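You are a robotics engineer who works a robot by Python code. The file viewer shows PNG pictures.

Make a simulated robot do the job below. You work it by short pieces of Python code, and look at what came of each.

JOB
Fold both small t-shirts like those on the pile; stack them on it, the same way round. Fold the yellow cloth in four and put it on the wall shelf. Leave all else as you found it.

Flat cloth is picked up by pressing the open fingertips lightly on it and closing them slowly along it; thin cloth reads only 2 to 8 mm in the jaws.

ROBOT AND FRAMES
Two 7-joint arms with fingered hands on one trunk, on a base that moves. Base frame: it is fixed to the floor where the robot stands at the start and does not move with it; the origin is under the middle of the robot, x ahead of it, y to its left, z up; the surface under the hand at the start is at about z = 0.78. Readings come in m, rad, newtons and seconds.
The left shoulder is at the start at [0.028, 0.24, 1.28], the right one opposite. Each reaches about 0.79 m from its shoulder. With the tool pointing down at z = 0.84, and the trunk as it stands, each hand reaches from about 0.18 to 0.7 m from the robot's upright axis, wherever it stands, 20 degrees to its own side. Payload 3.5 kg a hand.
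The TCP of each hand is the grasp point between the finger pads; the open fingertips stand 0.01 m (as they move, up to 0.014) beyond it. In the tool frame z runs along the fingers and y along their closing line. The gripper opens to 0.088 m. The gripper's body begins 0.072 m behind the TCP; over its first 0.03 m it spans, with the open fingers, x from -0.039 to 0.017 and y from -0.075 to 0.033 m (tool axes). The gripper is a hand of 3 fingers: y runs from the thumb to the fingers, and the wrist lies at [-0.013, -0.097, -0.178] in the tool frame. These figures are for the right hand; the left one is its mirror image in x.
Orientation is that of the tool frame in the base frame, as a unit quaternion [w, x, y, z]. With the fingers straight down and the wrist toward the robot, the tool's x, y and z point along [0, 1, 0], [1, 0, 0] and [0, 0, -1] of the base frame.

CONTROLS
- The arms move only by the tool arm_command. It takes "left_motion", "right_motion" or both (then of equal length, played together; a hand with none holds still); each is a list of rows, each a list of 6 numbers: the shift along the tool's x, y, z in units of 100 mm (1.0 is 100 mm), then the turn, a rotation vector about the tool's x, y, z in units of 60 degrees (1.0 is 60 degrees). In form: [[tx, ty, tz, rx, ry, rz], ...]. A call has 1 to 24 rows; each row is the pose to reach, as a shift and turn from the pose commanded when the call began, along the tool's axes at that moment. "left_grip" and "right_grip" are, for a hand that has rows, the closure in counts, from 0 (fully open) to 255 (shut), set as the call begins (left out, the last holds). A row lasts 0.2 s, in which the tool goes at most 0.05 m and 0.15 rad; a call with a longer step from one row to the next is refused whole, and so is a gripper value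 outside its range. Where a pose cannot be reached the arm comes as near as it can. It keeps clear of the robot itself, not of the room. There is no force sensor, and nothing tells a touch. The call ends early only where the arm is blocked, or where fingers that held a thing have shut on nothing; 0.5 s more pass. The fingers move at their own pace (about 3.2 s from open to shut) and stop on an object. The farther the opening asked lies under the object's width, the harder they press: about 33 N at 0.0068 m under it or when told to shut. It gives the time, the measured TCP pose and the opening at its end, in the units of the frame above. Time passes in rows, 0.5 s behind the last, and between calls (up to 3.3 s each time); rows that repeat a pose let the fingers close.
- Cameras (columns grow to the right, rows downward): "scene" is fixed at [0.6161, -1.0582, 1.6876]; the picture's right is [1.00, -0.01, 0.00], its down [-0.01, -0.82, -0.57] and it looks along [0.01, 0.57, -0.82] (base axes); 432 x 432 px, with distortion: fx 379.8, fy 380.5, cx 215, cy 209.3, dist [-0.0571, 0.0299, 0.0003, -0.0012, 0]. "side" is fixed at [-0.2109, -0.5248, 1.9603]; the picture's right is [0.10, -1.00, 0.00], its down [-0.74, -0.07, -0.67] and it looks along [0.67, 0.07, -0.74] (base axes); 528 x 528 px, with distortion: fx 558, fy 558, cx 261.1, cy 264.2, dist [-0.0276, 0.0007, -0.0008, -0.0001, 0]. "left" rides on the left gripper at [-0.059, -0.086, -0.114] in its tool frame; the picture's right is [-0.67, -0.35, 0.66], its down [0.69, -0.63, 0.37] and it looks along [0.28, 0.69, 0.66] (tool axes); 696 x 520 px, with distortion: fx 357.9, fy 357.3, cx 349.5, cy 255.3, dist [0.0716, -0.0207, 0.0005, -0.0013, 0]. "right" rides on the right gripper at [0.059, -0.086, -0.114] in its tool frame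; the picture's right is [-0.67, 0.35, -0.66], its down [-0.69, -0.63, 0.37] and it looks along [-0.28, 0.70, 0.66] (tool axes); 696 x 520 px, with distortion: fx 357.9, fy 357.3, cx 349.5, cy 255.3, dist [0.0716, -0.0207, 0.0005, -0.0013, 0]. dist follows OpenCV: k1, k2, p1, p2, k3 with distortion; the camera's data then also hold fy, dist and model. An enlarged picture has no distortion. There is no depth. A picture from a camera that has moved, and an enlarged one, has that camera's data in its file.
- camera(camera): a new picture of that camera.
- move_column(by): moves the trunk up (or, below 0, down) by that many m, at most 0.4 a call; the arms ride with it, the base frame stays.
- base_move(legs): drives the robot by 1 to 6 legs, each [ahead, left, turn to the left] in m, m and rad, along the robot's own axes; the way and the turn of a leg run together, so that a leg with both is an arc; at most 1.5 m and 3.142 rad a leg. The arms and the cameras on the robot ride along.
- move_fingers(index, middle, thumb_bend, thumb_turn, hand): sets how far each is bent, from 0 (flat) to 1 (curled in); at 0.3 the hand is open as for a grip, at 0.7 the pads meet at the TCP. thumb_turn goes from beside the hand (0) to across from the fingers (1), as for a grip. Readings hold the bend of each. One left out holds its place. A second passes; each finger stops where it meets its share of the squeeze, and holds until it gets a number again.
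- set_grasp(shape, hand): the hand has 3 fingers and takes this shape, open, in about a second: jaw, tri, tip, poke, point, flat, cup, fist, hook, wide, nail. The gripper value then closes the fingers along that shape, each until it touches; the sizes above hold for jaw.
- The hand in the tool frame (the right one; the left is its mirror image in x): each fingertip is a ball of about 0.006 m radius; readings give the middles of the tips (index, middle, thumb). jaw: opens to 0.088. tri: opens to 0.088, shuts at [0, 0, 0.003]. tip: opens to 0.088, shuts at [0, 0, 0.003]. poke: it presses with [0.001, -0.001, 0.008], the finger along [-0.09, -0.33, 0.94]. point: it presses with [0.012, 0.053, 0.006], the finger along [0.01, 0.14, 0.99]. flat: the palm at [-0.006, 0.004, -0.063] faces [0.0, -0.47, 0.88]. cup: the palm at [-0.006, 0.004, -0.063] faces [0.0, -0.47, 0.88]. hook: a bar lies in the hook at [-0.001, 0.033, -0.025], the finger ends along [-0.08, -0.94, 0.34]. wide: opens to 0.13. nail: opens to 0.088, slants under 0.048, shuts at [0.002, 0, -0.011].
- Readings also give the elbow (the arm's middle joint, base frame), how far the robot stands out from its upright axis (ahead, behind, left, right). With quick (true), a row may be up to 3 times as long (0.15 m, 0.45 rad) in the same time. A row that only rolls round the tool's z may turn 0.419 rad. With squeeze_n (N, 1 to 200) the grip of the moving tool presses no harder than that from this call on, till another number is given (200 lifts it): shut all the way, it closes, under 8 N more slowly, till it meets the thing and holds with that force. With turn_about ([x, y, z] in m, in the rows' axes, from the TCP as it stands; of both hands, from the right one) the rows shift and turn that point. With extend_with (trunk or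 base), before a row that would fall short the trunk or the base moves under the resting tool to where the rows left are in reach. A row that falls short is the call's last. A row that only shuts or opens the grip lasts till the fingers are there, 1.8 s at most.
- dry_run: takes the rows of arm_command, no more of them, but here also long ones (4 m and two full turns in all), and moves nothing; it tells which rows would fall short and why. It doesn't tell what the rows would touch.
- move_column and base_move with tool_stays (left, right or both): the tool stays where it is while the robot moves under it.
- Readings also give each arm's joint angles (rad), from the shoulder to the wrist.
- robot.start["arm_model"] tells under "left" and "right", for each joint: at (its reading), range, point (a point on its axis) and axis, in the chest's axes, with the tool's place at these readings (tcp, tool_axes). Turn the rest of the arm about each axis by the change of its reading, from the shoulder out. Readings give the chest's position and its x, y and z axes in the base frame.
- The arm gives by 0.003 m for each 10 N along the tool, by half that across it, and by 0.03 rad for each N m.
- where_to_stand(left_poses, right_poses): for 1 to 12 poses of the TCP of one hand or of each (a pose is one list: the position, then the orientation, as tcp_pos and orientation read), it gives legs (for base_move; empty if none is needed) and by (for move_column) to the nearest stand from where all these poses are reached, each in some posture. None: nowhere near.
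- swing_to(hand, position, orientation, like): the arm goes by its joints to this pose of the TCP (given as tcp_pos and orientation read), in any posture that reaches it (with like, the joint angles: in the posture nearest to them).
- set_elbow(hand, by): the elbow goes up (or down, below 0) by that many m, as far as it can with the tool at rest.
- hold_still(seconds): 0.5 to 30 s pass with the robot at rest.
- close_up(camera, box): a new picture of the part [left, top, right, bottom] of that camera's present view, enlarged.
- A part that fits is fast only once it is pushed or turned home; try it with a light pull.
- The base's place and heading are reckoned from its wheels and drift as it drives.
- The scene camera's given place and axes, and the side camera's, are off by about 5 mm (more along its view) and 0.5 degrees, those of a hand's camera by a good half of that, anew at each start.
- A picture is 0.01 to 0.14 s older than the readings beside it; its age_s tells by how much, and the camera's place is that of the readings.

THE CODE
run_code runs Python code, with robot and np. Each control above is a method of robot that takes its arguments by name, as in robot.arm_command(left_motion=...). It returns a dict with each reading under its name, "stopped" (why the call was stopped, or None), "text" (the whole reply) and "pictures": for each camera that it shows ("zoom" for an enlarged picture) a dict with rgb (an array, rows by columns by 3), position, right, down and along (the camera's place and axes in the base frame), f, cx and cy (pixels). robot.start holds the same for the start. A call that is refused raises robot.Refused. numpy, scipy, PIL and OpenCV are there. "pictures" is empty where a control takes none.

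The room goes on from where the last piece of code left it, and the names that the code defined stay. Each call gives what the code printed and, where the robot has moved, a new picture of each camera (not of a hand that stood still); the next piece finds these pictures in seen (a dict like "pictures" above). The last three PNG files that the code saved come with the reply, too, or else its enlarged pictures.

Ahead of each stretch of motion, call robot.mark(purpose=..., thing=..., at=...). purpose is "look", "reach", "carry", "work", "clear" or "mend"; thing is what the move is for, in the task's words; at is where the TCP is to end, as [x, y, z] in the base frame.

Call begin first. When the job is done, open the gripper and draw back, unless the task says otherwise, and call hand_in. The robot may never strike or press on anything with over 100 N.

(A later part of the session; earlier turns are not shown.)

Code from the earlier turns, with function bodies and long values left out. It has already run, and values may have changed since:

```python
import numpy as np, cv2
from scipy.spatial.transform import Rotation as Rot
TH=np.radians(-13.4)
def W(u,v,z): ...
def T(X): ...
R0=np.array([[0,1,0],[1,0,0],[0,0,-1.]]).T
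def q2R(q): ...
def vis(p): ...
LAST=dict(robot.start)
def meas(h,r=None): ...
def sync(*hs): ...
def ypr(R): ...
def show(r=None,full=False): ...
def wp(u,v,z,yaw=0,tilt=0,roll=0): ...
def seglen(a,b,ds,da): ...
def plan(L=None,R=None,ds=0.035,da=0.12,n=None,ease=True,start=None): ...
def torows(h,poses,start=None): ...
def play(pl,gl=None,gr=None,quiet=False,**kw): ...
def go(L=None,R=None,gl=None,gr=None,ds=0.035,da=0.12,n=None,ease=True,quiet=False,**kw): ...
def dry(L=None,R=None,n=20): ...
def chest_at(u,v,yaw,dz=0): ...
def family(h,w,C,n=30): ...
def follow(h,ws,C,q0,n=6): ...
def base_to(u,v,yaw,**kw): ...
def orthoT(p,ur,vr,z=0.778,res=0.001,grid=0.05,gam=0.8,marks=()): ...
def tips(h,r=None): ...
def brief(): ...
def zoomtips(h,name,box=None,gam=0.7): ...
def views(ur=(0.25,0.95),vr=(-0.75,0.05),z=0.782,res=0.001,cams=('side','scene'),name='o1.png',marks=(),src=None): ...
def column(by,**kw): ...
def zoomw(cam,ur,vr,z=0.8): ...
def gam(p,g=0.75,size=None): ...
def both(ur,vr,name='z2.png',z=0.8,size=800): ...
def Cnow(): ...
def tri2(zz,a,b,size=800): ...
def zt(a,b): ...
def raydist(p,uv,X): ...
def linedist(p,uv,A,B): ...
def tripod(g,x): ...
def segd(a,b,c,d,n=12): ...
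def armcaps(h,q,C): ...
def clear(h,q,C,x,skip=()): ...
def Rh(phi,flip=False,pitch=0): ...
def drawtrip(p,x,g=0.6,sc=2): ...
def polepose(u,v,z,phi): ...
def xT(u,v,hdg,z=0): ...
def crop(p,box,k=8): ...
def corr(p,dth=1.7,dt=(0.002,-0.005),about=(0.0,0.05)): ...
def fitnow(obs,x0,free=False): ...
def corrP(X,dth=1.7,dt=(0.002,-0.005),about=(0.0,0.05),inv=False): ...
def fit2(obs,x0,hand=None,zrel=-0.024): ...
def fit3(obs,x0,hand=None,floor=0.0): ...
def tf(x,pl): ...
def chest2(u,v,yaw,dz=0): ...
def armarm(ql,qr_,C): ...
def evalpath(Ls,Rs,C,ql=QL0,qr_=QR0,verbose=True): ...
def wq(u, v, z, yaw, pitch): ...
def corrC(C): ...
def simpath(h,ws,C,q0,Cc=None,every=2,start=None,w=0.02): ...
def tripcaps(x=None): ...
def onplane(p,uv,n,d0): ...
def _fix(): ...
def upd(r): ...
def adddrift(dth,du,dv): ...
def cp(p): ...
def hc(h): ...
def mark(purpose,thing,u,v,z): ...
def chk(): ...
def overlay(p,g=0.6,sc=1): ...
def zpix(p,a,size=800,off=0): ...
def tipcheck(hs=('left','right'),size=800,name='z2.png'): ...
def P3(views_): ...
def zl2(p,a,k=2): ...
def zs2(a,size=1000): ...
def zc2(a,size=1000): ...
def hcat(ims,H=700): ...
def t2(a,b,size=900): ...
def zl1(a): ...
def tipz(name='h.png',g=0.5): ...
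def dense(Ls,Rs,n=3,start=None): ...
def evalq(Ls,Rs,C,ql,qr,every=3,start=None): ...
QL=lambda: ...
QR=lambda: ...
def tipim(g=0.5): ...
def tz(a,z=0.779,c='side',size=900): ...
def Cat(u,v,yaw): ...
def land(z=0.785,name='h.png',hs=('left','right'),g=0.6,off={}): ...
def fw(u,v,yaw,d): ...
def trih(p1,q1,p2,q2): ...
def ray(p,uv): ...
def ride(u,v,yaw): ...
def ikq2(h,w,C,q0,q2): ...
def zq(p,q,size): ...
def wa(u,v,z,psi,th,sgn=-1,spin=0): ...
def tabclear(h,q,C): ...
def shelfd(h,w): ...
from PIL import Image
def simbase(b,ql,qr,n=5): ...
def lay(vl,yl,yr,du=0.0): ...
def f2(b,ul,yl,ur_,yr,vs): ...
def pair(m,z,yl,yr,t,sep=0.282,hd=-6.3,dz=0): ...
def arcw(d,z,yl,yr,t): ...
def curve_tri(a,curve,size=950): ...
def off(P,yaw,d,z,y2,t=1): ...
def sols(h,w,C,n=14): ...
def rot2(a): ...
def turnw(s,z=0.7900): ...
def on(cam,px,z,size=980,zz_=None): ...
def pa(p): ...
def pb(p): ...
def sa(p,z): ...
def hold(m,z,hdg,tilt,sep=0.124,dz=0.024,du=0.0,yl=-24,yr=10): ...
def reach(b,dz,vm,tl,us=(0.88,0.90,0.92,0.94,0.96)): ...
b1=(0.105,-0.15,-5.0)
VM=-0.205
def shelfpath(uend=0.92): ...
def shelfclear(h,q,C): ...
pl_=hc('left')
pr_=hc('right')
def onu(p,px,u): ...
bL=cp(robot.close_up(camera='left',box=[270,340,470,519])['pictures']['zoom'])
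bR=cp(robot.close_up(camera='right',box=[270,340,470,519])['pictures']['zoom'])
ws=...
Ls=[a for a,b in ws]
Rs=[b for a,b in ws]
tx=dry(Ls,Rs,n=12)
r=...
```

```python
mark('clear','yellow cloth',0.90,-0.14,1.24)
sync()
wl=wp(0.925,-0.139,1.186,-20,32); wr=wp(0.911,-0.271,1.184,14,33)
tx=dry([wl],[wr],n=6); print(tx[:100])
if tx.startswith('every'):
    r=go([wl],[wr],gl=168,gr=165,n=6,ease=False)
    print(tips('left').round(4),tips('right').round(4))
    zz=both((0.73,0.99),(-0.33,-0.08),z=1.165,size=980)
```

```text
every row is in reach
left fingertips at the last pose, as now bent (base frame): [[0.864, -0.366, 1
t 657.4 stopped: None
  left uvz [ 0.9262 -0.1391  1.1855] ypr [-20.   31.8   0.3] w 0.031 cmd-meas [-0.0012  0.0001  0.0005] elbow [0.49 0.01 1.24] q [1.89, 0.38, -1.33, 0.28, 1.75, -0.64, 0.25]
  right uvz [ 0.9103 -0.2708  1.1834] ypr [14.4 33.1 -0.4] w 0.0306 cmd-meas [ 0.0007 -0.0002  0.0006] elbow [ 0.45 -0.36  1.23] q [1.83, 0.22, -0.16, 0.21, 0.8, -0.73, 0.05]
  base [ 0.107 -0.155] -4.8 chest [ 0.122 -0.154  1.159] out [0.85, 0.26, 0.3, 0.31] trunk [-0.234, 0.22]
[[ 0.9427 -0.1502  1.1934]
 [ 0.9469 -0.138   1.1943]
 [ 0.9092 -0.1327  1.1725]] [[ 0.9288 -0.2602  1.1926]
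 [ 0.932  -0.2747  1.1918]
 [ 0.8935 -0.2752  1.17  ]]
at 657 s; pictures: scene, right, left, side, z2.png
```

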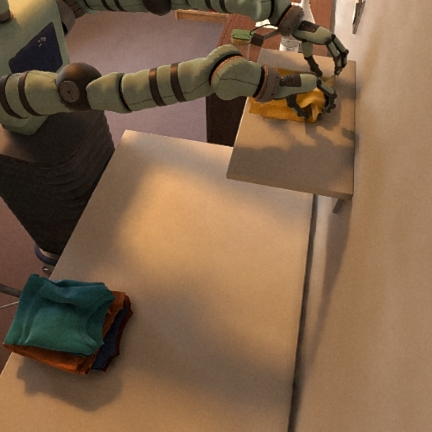

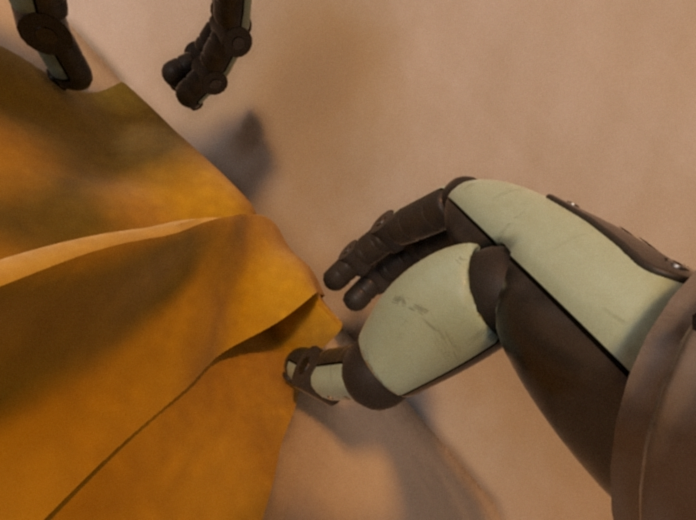

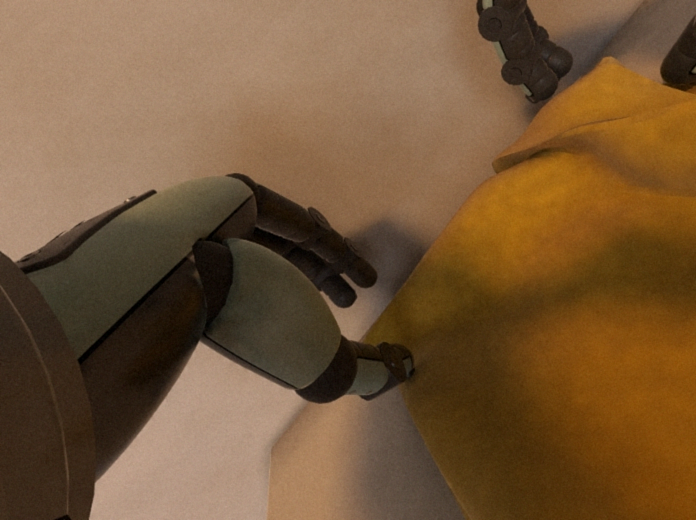

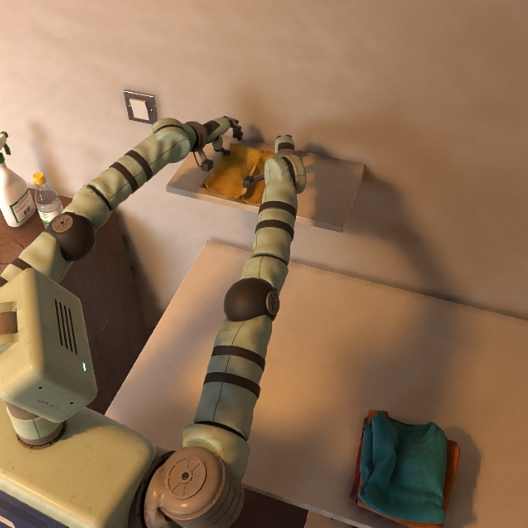

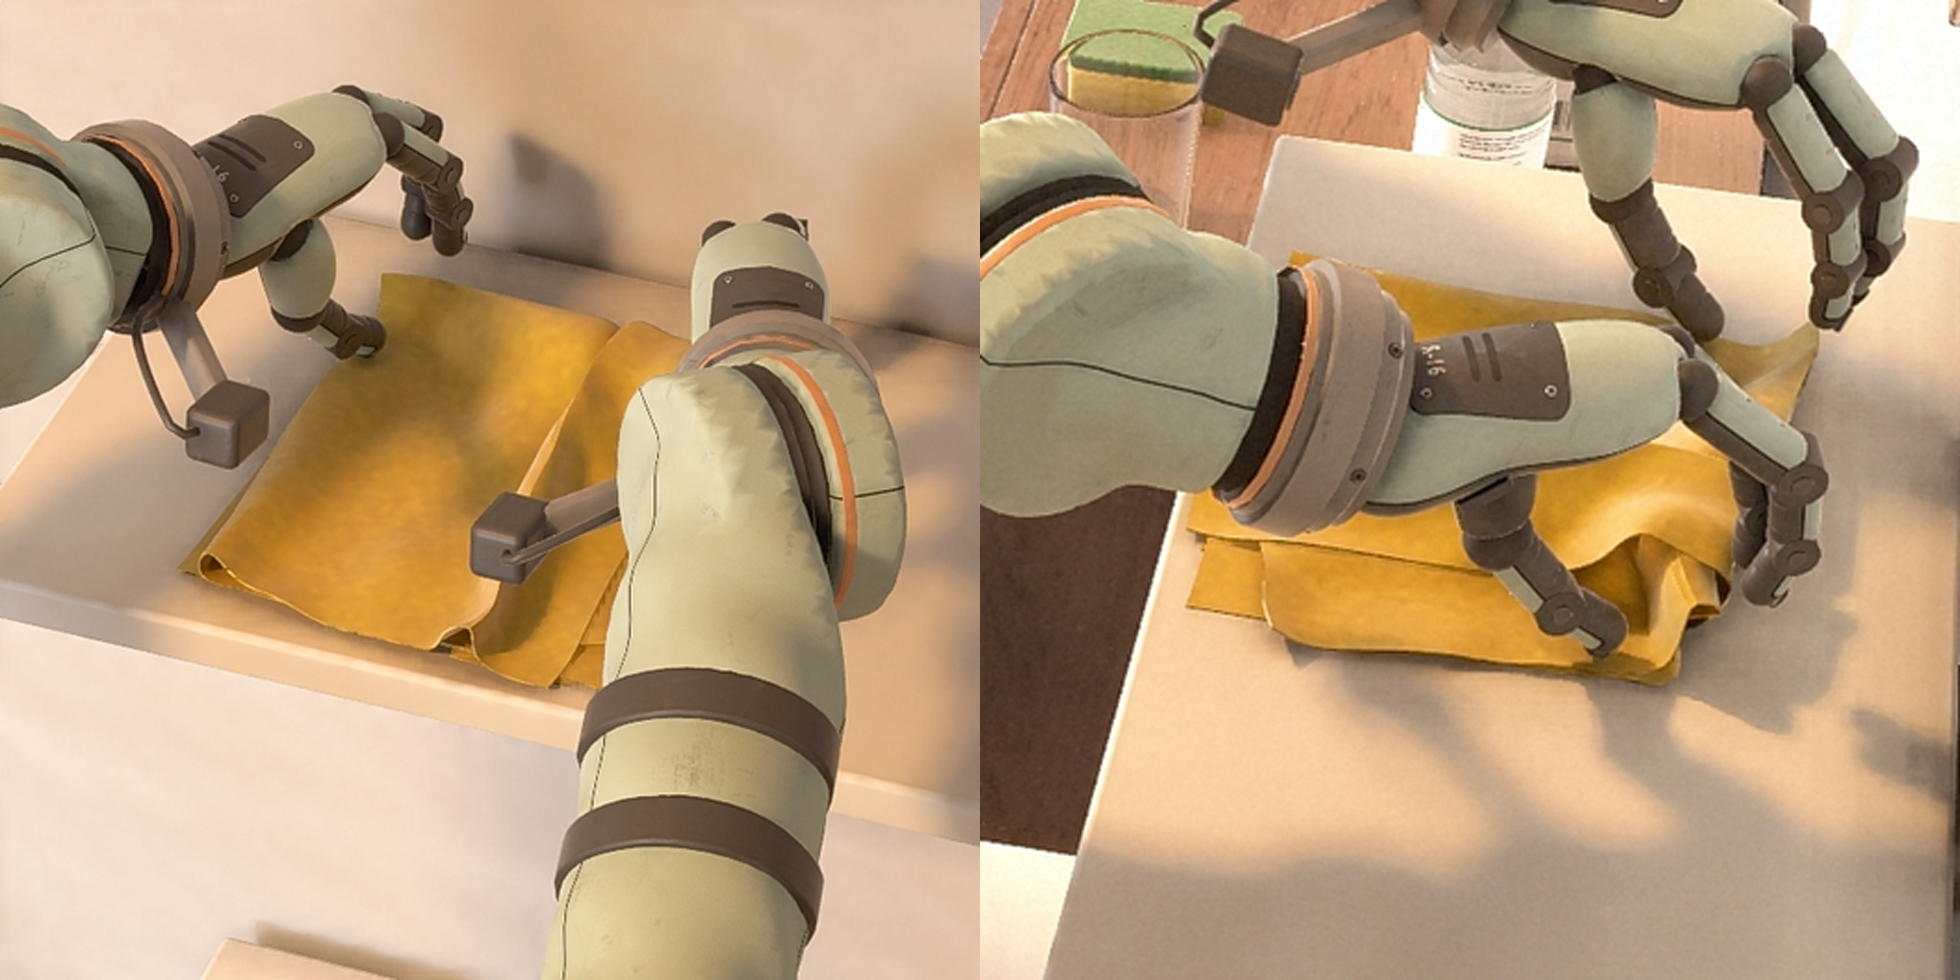

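```python
Ls=[wp(0.921,-0.136,1.222,-20,32),wp(0.86,-0.10,1.27,-24,30),wp(0.75,-0.04,1.29,-28,28)]
Rs=[wp(0.905,-0.275,1.222,14,33),wp(0.845,-0.32,1.27,18,30),wp(0.74,-0.39,1.29,22,28)]
evalq(Ls,Rs,Cnow(),np.array(LAST['left_joint angles']),np.array(LAST['right_joint angles']))
tx=dry(Ls,Rs,n=10); print(tx[:200])
if tx.startswith('every'):
    r=go(Ls,Rs,ds=0.03); chk()
    zz=both((0.74,0.98),(-0.32,-0.09),z=1.165,size=980)
```

```text
L [ 0.89 -0.12  1.25] e0.000 [ 2.   0.7 -1.5  0.7  1.7 -0.7  0.5] el [0.49 0.09 1.28] tab 0.12 | R [ 0.87 -0.3   1.25] e0.012 [ 2.   0.3 -0.1  0.   1.  -0.9 -0.1] el [ 0.44 -0.36  1.29] trip 0.19 tab 0.12 | aa 0.101 fing/fing
 L [ 0.82 -0.08  1.28] e0.000 [ 2.   1.  -1.5  1.2  1.7 -0.8  0.7] el [0.45 0.18 1.31] tab 0.17 | R [ 0.81 -0.34  1.28] e0.041 [ 2.1  0.4 -0.   0.   1.1 -1.3 -0.1] el [ 0.43 -0.4   1.32] trip 0.19 tab 0.19 | aa 0.186 fing/fing
 L [ 0.75 -0.04  1.29] e0.000 [ 2.1  1.2 -1.5  1.5  1.8 -0.9  0.8] el [0.41 0.24 1.32] tab 0.22 | R [ 0.74 -0.39  1.29] e0.072 [ 2.1  0.6  0.   0.   1.3 -1.6 -0.1] el [ 0.41 -0.43  1.34] trip 0.19 tab 0.24 | aa 0.281 fing/fing
right hand would fall short: row 1 (row 1: the arm is stretched; short by 0.017 m and 0.0 rad; another posture of the arm reaches the last pose; with extend_with the robot looks for a place from which
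at 657 s; pictures: scene, side
```

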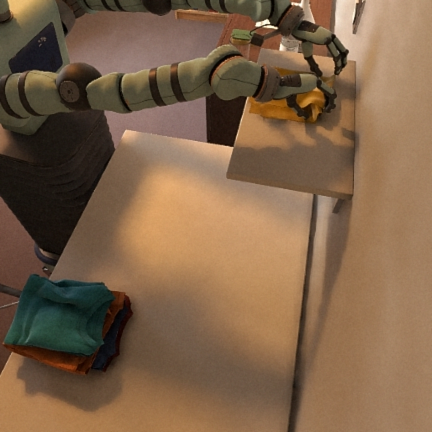

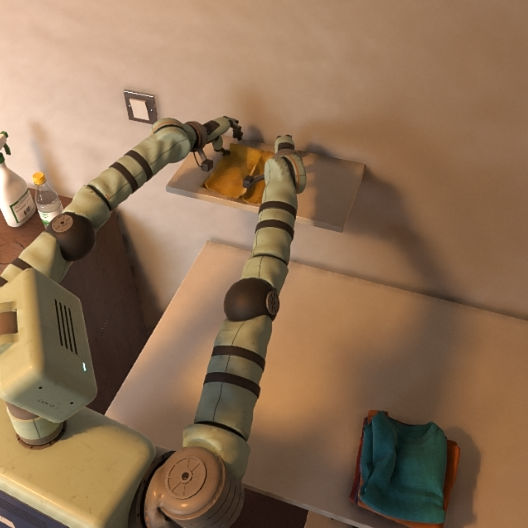

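```python
Ls=[wp(0.921,-0.137,1.21,-20,36),wp(0.895,-0.125,1.245,-21,38),wp(0.83,-0.09,1.275,-24,34),wp(0.75,-0.04,1.285,-28,30)]
Rs=[wp(0.903,-0.275,1.206,13,38),wp(0.875,-0.29,1.24,13,40),wp(0.815,-0.33,1.27,14,36),wp(0.74,-0.385,1.28,18,30)]
evalq(Ls,Rs,Cnow(),np.array(LAST['left_joint angles']),np.array(LAST['right_joint angles']))
tx=dry(Ls,Rs,n=10); print(tx[:200])
if tx.startswith('every'):
    r=go(Ls,Rs,ds=0.03); chk()
    zz=both((0.74,0.98),(-0.32,-0.09),z=1.165,size=980)
```

```text
L [ 0.9  -0.13  1.24] e0.000 [ 2.   0.7 -1.5  0.8  1.5 -0.6  0.8] el [0.49 0.1  1.27] tab 0.09 | R [ 0.88 -0.29  1.23] e0.000 [ 1.6  0.3 -0.1  0.9  0.7 -1.   0.4] el [ 0.46 -0.41  1.16] trip 0.19 tab 0.09 | aa 0.078 cam/cam
 L [ 0.85 -0.1   1.26] e0.000 [ 2.   0.9 -1.5  1.1  1.5 -0.7  0.9] el [0.47 0.15 1.3 ] tab 0.13 | R [ 0.84 -0.32  1.26] e0.000 [ 1.5  0.4 -0.1  1.1  0.8 -1.3  0.5] el [ 0.46 -0.43  1.14] trip 0.19 tab 0.13 | aa 0.134 fing/fing
 L [ 0.8  -0.07  1.28] e0.000 [ 2.1  1.1 -1.5  1.4  1.6 -0.8  0.9] el [0.44 0.2  1.31] tab 0.18 | R [ 0.79 -0.35  1.27] e0.000 [ 1.5  0.5 -0.   1.3  1.  -1.6  0.6] el [ 0.45 -0.46  1.14] trip 0.19 tab 0.18 | aa 0.197 fing/fing
 L [ 0.75 -0.04  1.28] e0.000 [ 2.1  1.3 -1.5  1.6  1.7 -0.8  0.8] el [0.41 0.25 1.32] tab 0.22 | R [ 0.74 -0.38  1.28] e0.000 [ 1.4  0.5  0.1  1.5  1.3 -1.9  0.6] el [ 0.45 -0.49  1.13] trip 0.19 tab 0.20 | aa 0.265 fing/fing
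every row is in reach
left fingertips at the last pose, as now bent (base frame): [[0.728, -0.235, 1.293], [0.737, -0.225, 1.293], [0.703, -0.206, 1.273]]
right fingertips at the last pose, as now ben
t 660.5 stopped: None
  left uvz [ 0.7476 -0.0399  1.285 ] ypr [-28.1  29.8   0.3] w 0.031 cmd-meas [ 0.0024 -0.0001  0.    ] elbow [0.39 0.25 1.33] q [2.14, 1.27, -1.55, 1.58, 1.73, -0.8, 0.8]
  right uvz [ 0.7393 -0.3851  1.2793] ypr [18.2 30.1 -0.6] w 0.0306 cmd-meas [0.0007 0.0001 0.0007] elbow [ 0.43 -0.51  1.15] q [1.42, 0.64, -0.06, 1.47, 1.33, -1.78, 0.69]
  base [ 0.107 -0.155] -4.8 chest [ 0.121 -0.153  1.158] out [0.69, 0.26, 0.5, 0.4] trunk [-0.234, 0.22]
trip R (np.float64(0.187), 'upper5') L (np.float64(0.582), 'upper5') tab 0.220 0.204 aa (np.float64(0.2659602420912186), 'fing/fing')
at 660 s; pictures: scene, right, left, side, z2.png
```

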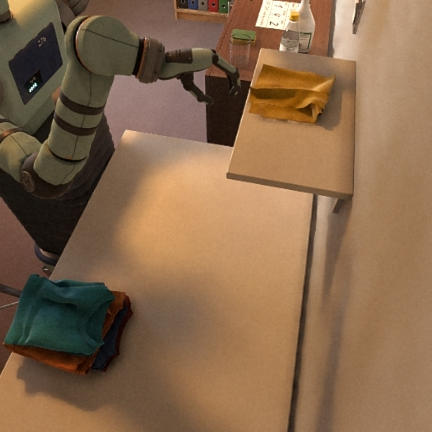

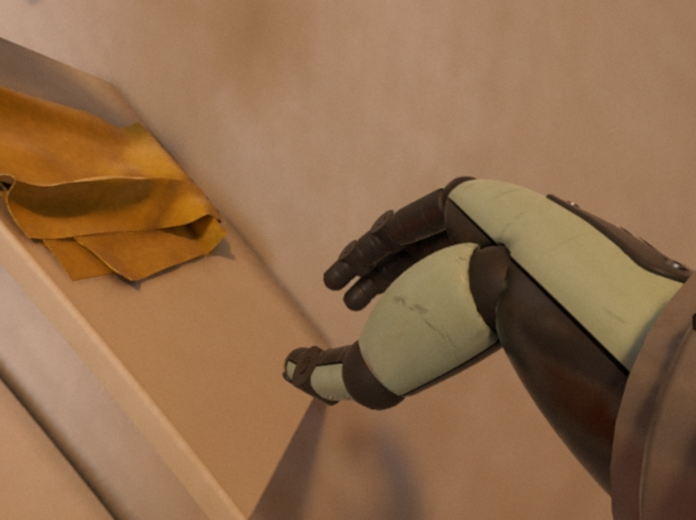

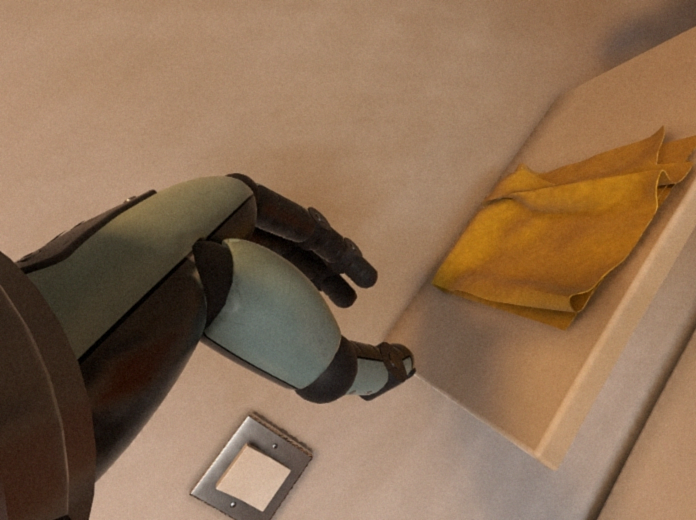

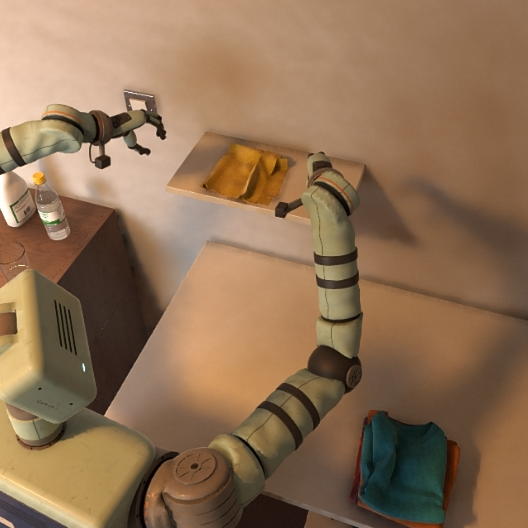

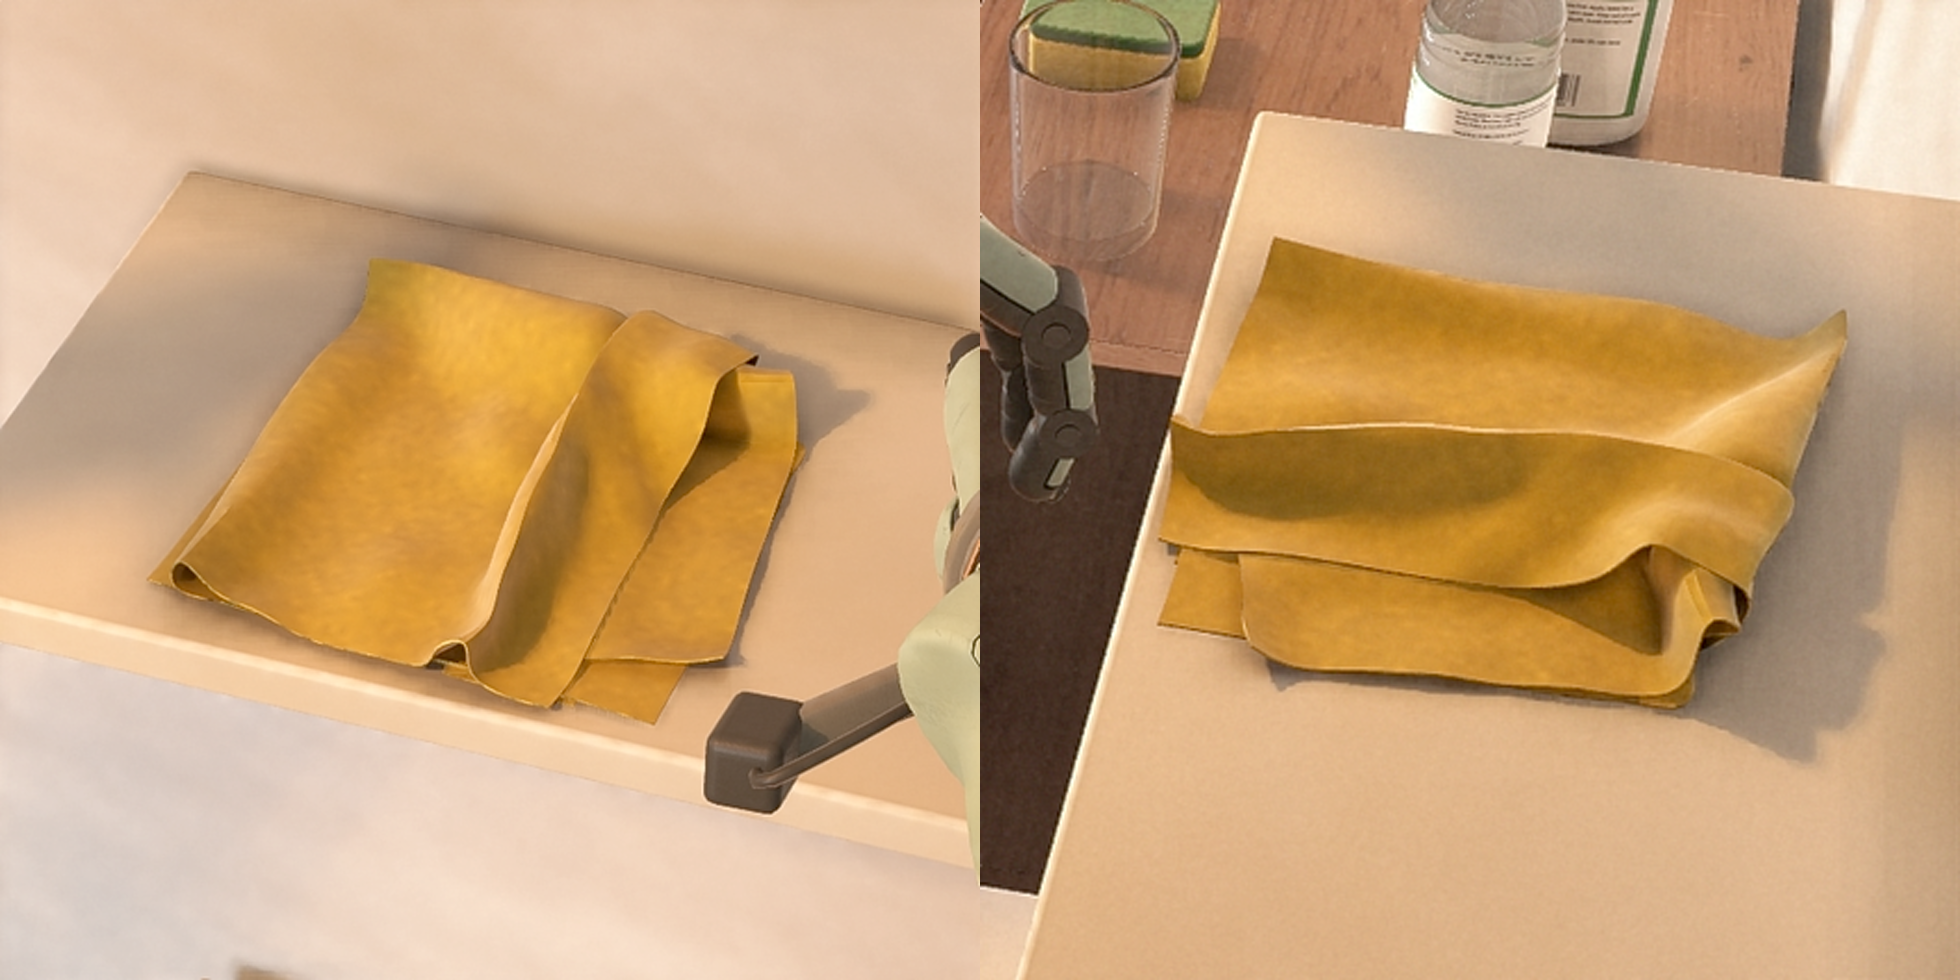

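```python
pts={'near-left bottom':((147,580),(1275,237)),'closed corner':((372,259),(1843,310)),'top corner':((553,707),(1159,540)),'2nd corner':((726,657),(1281,667)),'3rd corner':((655,724),(1158,625)),'4th corner':((563,700),(1168,552)),
'ridge near':((456,640),(1178,417)),'ridge mid':((556,422),(1600,434)),'ridge far':((642,311),(1788,490)),'top far-right':((758,357),(1750,592)),'inner far-right':((793,375),(1713,622)),'inner base far':((804,449),(1680,708)),'top hump':((720,380),(1650,546)),'loop near-left':((182,564),(1275,238))}
for k,(a_,b_) in pts.items(): print(k,t2(a_,b_,980))
src=views((0.74,1.0),(-0.34,-0.06),1.158,0.0003)
```

```text
near-left bottom ([0.783, -0.114, 1.168], 0.0029)
closed corner ([0.945, -0.124, 1.176], 0.0025)
top corner ([0.772, -0.248, 1.163], 0.002)
2nd corner ([0.812, -0.288, 1.162], 0.002)
3rd corner ([0.777, -0.277, 1.161], 0.0017)
4th corner ([0.775, -0.25, 1.163], 0.0011)
ridge near ([0.771, -0.218, 1.181], 0.0018)
ridge mid ([0.881, -0.209, 1.183], 0.0061)
ridge far ([0.932, -0.221, 1.187], 0.0023)
top far-right ([0.925, -0.261, 1.185], 0.0028)
inner far-right ([0.917, -0.275, 1.186], 0.002)
inner base far ([0.914, -0.28, 1.161], 0.0022)
top hump ([0.899, -0.257, 1.193], 0.0017)
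loop near-left ([0.784, -0.126, 1.176], 0.0025)
at 660 s; pictures: o1.png
```

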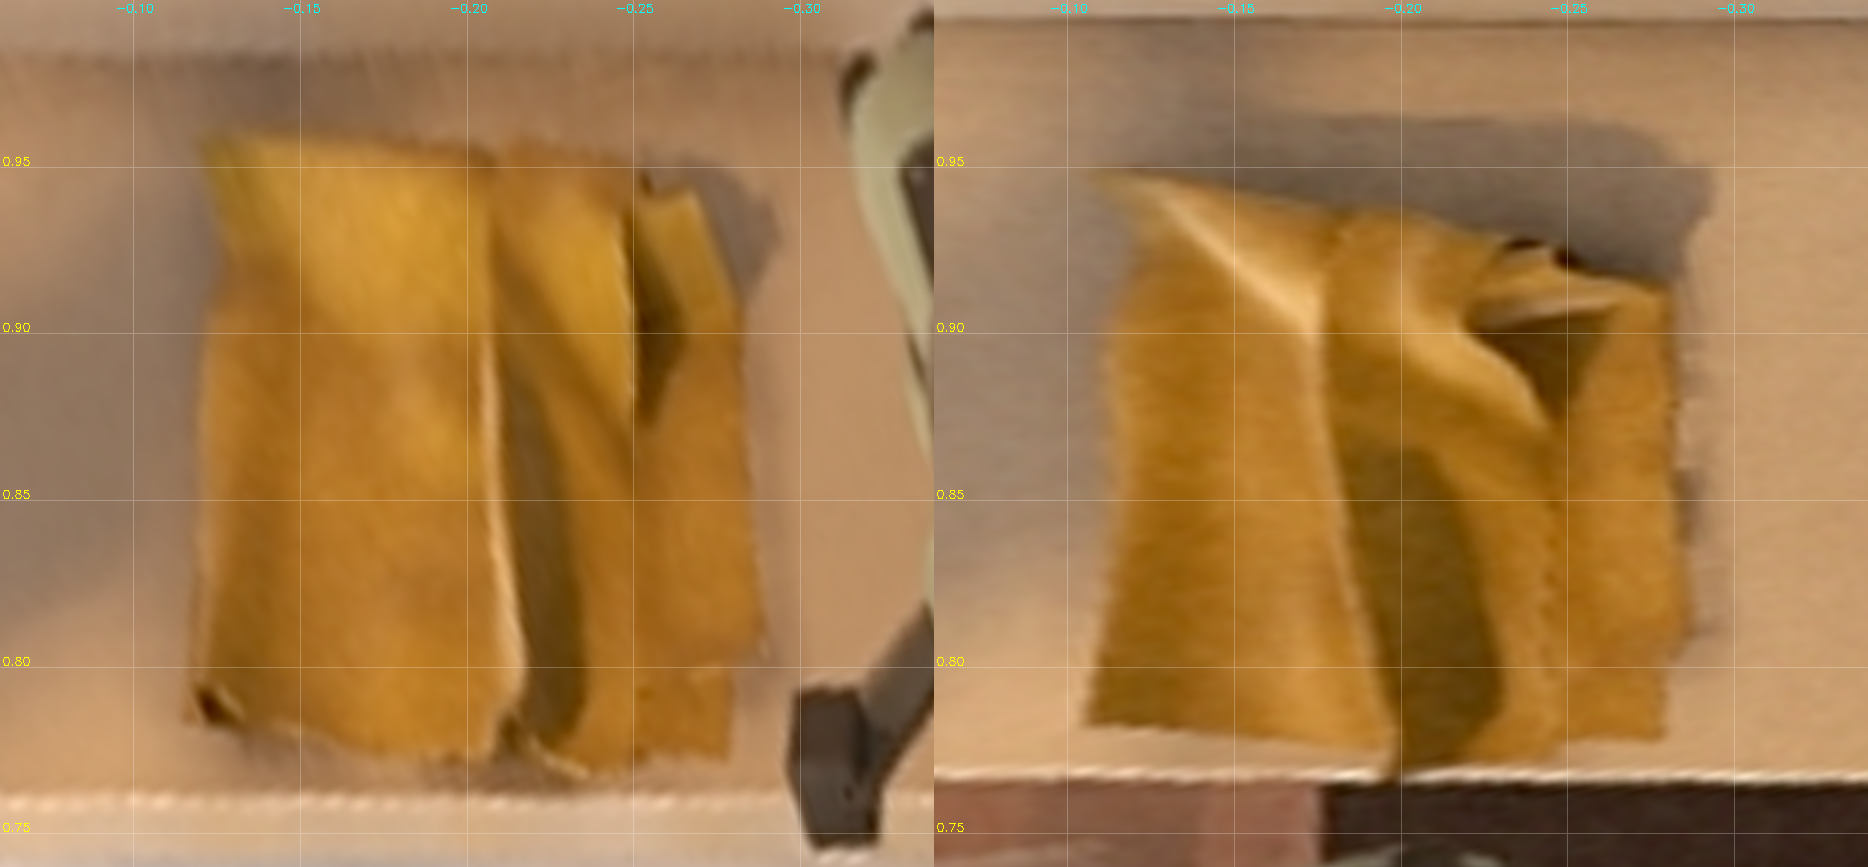

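```python
mark('reach','yellow cloth',0.845,-0.20,1.15)
r=upd(robot.set_grasp(shape='flat',hand='right')); sync(); show()
print(LAST['right_fingertips'],LAST['right_bend']); print(tips('right').round(4))
a=zoomw('scene',(0.55,0.86),(-0.46,-0.32),1.32); b=zoomw('side',(0.55,0.86),(-0.48,-0.28),1.33)
Image.fromarray(np.hstack([gam(b,size=900),gam(a,size=900)])).save('z3.png'); zz={'side':b,'scene':a}
```

```text
t 661.4 stopped: None
  left uvz [ 0.7475 -0.0399  1.2851] ypr [-28.2  29.7   0.3] w 0.031 cmd-meas [0. 0. 0.] elbow [0.39 0.25 1.33] q [2.14, 1.27, -1.55, 1.58, 1.73, -0.81, 0.8]
  right uvz [ 0.7391 -0.385   1.2793] ypr [18.2 30.  -0.5] w 0.0806 cmd-meas [0. 0. 0.] elbow [ 0.43 -0.51  1.15] q [1.42, 0.64, -0.06, 1.47, 1.33, -1.78, 0.69]
  base [ 0.107 -0.155] -4.8 chest [ 0.121 -0.153  1.158] out [0.72, 0.26, 0.5, 0.4] trunk [-0.234, 0.22]
[[0.0102, 0.078, -0.0179], [-0.0103, 0.0851, -0.0109], [0.0383, 0.0433, -0.0376]] [0.04, 0.04, 0.34, 0.2]
[[ 0.7916 -0.3569  1.3337]
 [ 0.8071 -0.3734  1.3314]
 [ 0.745  -0.3424  1.3332]]
at 661 s; pictures: scene, right, side, z3.png
```

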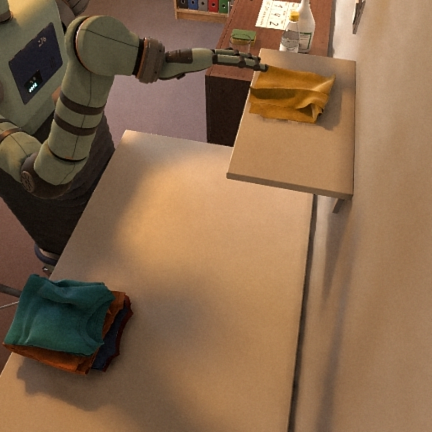

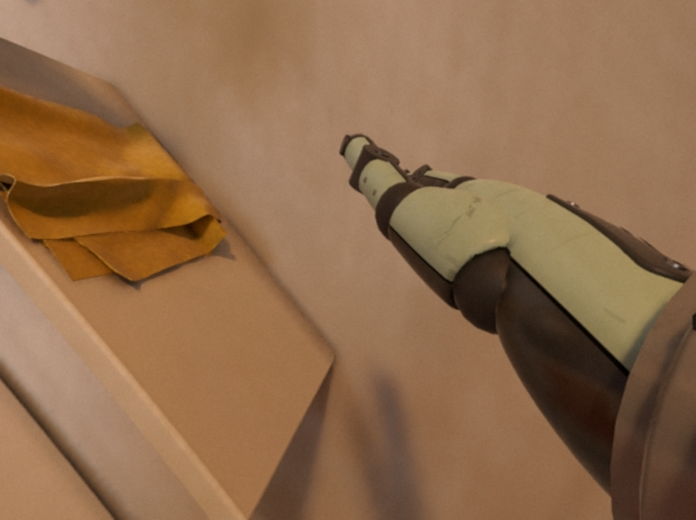

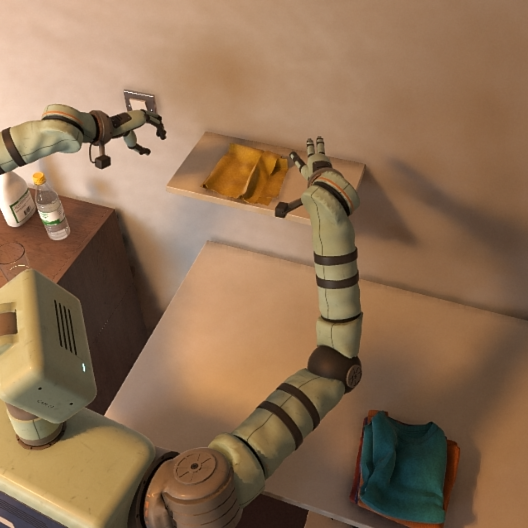

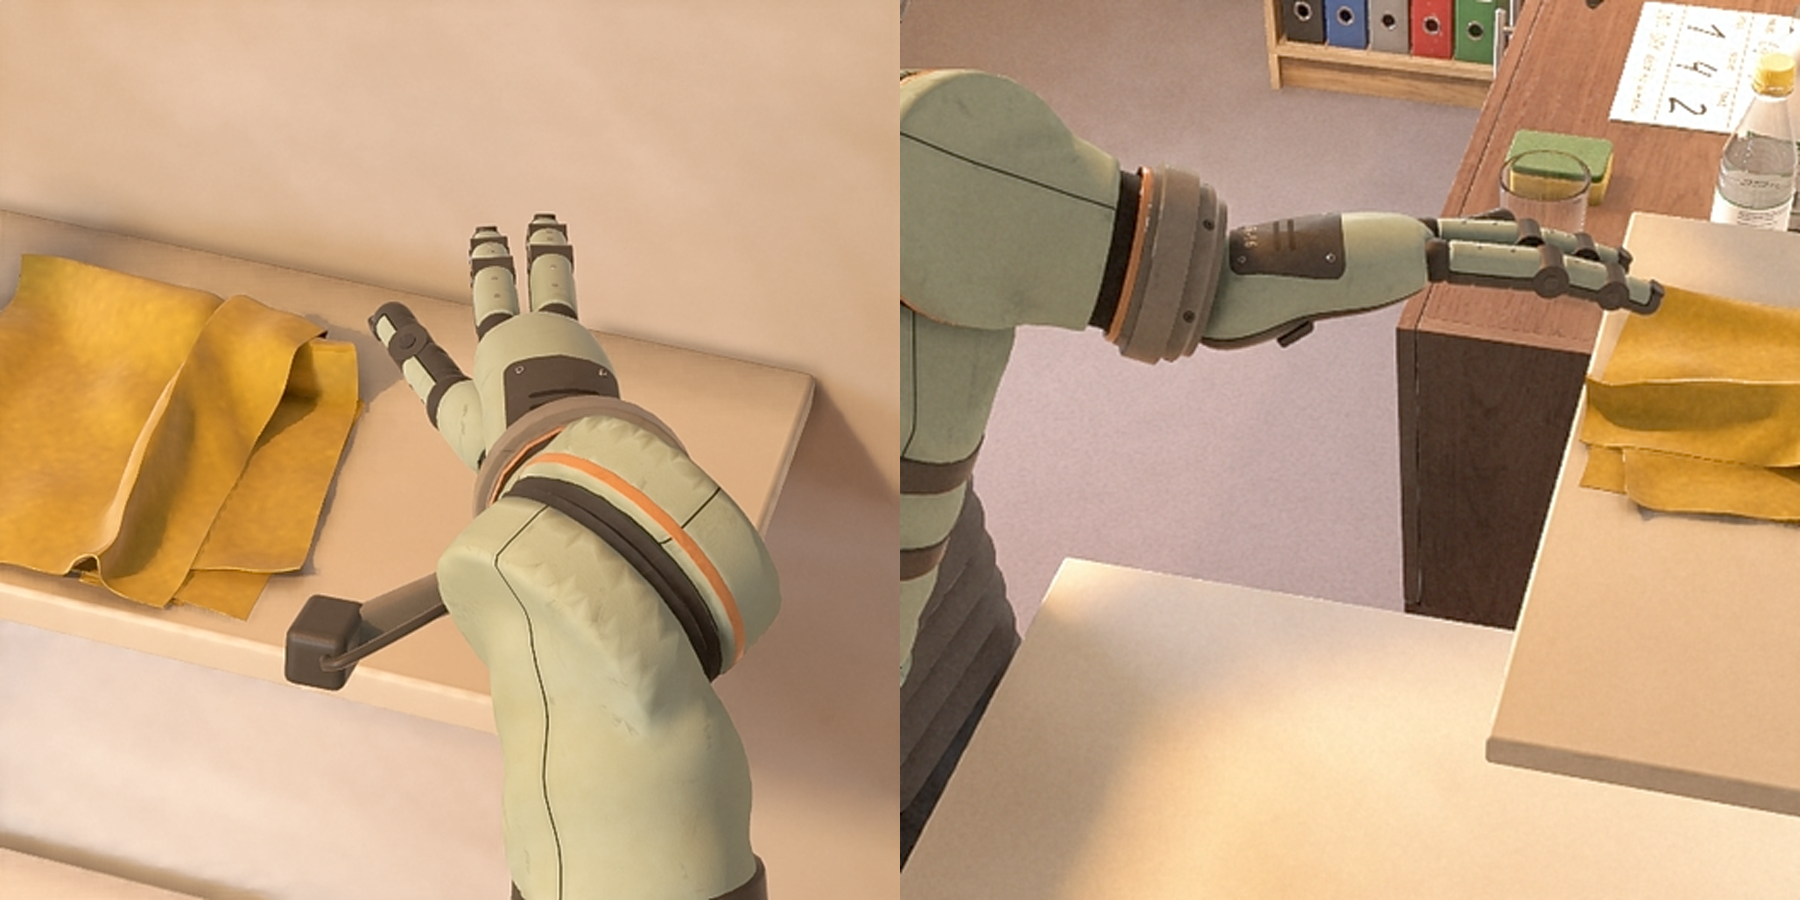

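```python
ZS=1.1575; FT=np.array(LAST['right_fingertips'])
def fl(u,v,h,yaw=4,tilt=35,roll=4):
    R_=Rot.from_euler('z',TH+np.radians(yaw)).as_matrix()@Rot.from_euler('x',np.radians(roll)).as_matrix()@Rot.from_euler('y',-np.radians(tilt)).as_matrix()@R0
    ref=np.array([0,FT[1][1],FT[1][2]]); P=W(u,v,0)-R_@ref
    P[2]=ZS+h+0.006-(R_@FT[1])[2]
    return (P,R_)
def info(w):
    P,R_=w; f=lambda p:T(P+R_@np.array(p))
    return 'tips',[(f(t)-[0,0,ZS+0.006]).round(3).tolist() for t in FT],'palm',(f([-0.006,0.004,-0.063])-[0,0,ZS]).round(3),'cam',(f([0.059,-0.086,-0.114])-[0,0,ZS]).round(3),'wrist',(f([-0.013,-0.097,-0.178])-[0,0,ZS]).round(3)
print(*info(fl(0.85,-0.245,0.005))); print(*info(fl(0.945,-0.262,0.005,6,30,4)))
Rs=[fl(0.83,-0.28,0.11,10,32,2),fl(0.85,-0.19,0.05),fl(0.85,-0.188,0.021)]
Ls=[wp(0.69,-0.02,1.26,-29,28),wp(0.60,0.0,1.19,-30,25),wp(0.57,0.005,1.16,-30,24)]
q1,q2=evalq(Ls,Rs,Cnow(),np.array(LAST['left_joint angles']),np.array(LAST['right_joint angles']))
R2=[fl(0.85,-0.215,0.013),fl(0.85,-0.245,0.005),fl(0.88,-0.22,0.05),fl(0.928,-0.20,0.03,6,30),fl(0.928,-0.262,0.006,6,30),fl(0.945,-0.262,0.005,6,30)]
evalq([Ls[-1]]*6,R2,Cnow(),q1,q2,start={'left':Ls[-1],'right':Rs[-1]})
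print(dry(Ls,Rs)[:100])
```

```text
tips [[0.839, -0.236, 0.008], [0.851, -0.255, 0.005], [0.798, -0.21, 0.006]] palm [ 0.754 -0.257  0.007] cam [ 0.647 -0.199  0.002] wrist [ 0.607 -0.277  0.043]
tips [[0.934, -0.253, 0.009], [0.946, -0.272, 0.005], [0.892, -0.229, 0.011]] palm [ 0.85  -0.278  0.016] cam [ 0.74  -0.225  0.02 ] wrist [ 0.707 -0.304  0.064]
 L [ 0.7  -0.02  1.26] e0.000 [ 2.2  1.4 -1.6  1.8  1.7 -0.8  0.9] el [0.37 0.28 1.32] tab 0.24 | R [ 0.76 -0.31  1.23] e0.000 [ 1.4  0.5 -0.2  1.5  1.  -1.7  0.9] el [ 0.45 -0.47  1.11] trip 0.19 tab 0.17 | aa 0.204 fing/cam
 L [ 0.64 -0.01  1.22] e0.000 [ 2.1  1.6 -1.6  2.1  1.6 -0.8  1.1] el [0.33 0.32 1.31] tab 0.27 | R [ 0.78 -0.23  1.18] e0.000 [ 1.3  0.3 -0.4  1.5  0.7 -1.6  1.1] el [ 0.45 -0.42  1.09] trip 0.19 tab 0.12 | aa 0.118 fing/cam
 L [0.57 0.01 1.16] e0.000 [ 2.1  1.8 -1.6  2.4  1.4 -0.8  1.2] el [0.29 0.34 1.29] tab 0.32 | R [ 0.79 -0.19  1.13] e0.000 [ 1.3  0.2 -0.5  1.4  0.5 -1.5  1.2] el [ 0.44 -0.4   1.06] trip 0.19 tab 0.10 | aa 0.102 fing/cam
 L [0.57 0.01 1.16] e0.000 [ 2.1  1.8 -1.6  2.4  1.4 -0.8  1.2] el [0.29 0.34 1.29] tab 0.32 | R [ 0.79 -0.23  1.12] e0.000 [ 1.2  0.3 -0.5  1.5  0.5 -1.4  1.1] el [ 0.44 -0.43  1.05] trip 0.18 tab 0.09 | aa 0.138 fing/cam
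 L [0.57 0.01 1.16] e0.000 [ 2.1  1.8 -1.6  2.4  1.4 -0.8  1.2] el [0.29 0.34 1.29] tab 0.32 | R [ 0.8  -0.24  1.13] e0.000 [ 1.3  0.3 -0.4  1.4  0.6 -1.4  1.1] el [ 0.44 -0.43  1.06] trip 0.19 tab 0.08 | aa 0.149 fing/cam
 L [0.57 0.01 1.16] e0.000 [ 2.1  1.8 -1.6  2.4  1.4 -0.8  1.2] el [0.29 0.34 1.29] tab 0.32 | R [ 0.82 -0.22  1.15] e0.000 [ 1.4  0.3 -0.4  1.3  0.6 -1.3  1.1] el [ 0.45 -0.41  1.1 ] trip 0.19 tab 0.07 | aa 0.150 fing/cam
 L [0.57 0.01 1.16] e0.000 [ 2.1  1.8 -1.6  2.4  1.4 -0.8  1.2] el [0.29 0.34 1.29] tab 0.32 | R [ 0.86 -0.2   1.14] e0.000 [ 1.5  0.2 -0.5  0.9  0.6 -1.2  0.9] el [ 0.46 -0.38  1.14] trip 0.19 tab 0.04 | aa 0.166 fing/cam
 L [0.57 0.01 1.16] e0.000 [ 2.1  1.8 -1.6  2.4  1.4 -0.8  1.2] el [0.29 0.34 1.29] tab 0.32 | R [ 0.86 -0.24  1.13] e0.000 [ 1.5  0.3 -0.4  1.   0.7 -1.2  0.9] el [ 0.46 -0.41  1.12] trip 0.19 tab 0.03 | aa 0.194 fing/cam
 L [0.57 0.01 1.16] e0.000 [ 2.1  1.8 -1.6  2.4  1.4 -0.8  1.2] el [0.29 0.34 1.29] tab 0.32 | R [ 0.88 -0.27  1.12] e0.000 [ 1.5  0.3 -0.4  0.9  0.7 -1.   0.8] el [ 0.46 -0.41  1.12] trip 0.19 tab 0.01 | aa 0.221 fing/cam
every row is in reach
left fingertips at the last pose, as now bent (base frame): [[0.567, -0.149, 1
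at 661 s; pictures: scene, side
```

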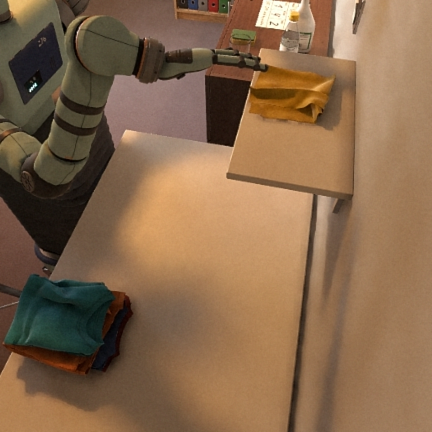

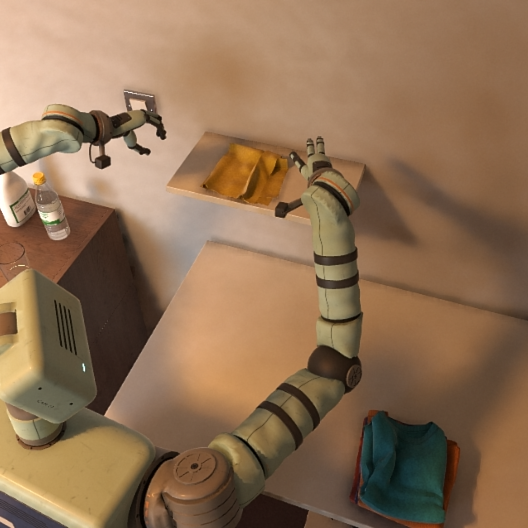

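```python
Rs=[fl(0.83,-0.28,0.11,10,32,2),fl(0.85,-0.19,0.055),fl(0.85,-0.186,0.021)]
Ls=[wp(0.70,-0.02,1.26,-29,28),wp(0.635,-0.005,1.21,-30,25),wp(0.62,0.0,1.195,-30,24)]
r=go(Ls,Rs,ds=0.032); chk(); print(tips('right').round(4))
zz=both((0.70,0.96),(-0.32,-0.09),z=1.165,size=900,name='z3.png')
```

```text
t 664.5 stopped: None
  left uvz [ 0.6202 -0.0003  1.1954] ypr [-29.7  24.1  -0.2] w 0.031 cmd-meas [-0.0002  0.0003 -0.0004] elbow [0.32 0.32 1.3 ] q [2.09, 1.65, -1.55, 2.2, 1.57, -0.85, 1.07]
  right uvz [ 0.7865 -0.186   1.129 ] ypr [ 1.4 34.7  5.2] w 0.0806 cmd-meas [-0.0001 -0.0004 -0.0014] elbow [ 0.44 -0.4   1.06] q [1.3, 0.21, -0.46, 1.42, 0.49, -1.46, 1.17]
  base [ 0.107 -0.155] -4.8 chest [ 0.12  -0.152  1.158] out [0.75, 0.26, 0.57, 0.3] trunk [-0.234, 0.22]
trip R (np.float64(0.186), 'upper5') L (np.float64(0.584), 'upper5') tab 0.283 0.096 aa (np.float64(0.07872537989259465), 'fing/cam')
[[ 0.84   -0.1766  1.1926]
 [ 0.8502 -0.1949  1.1931]
 [ 0.8018 -0.156   1.1924]]
at 665 s; pictures: scene, right, left, side, z3.png
```

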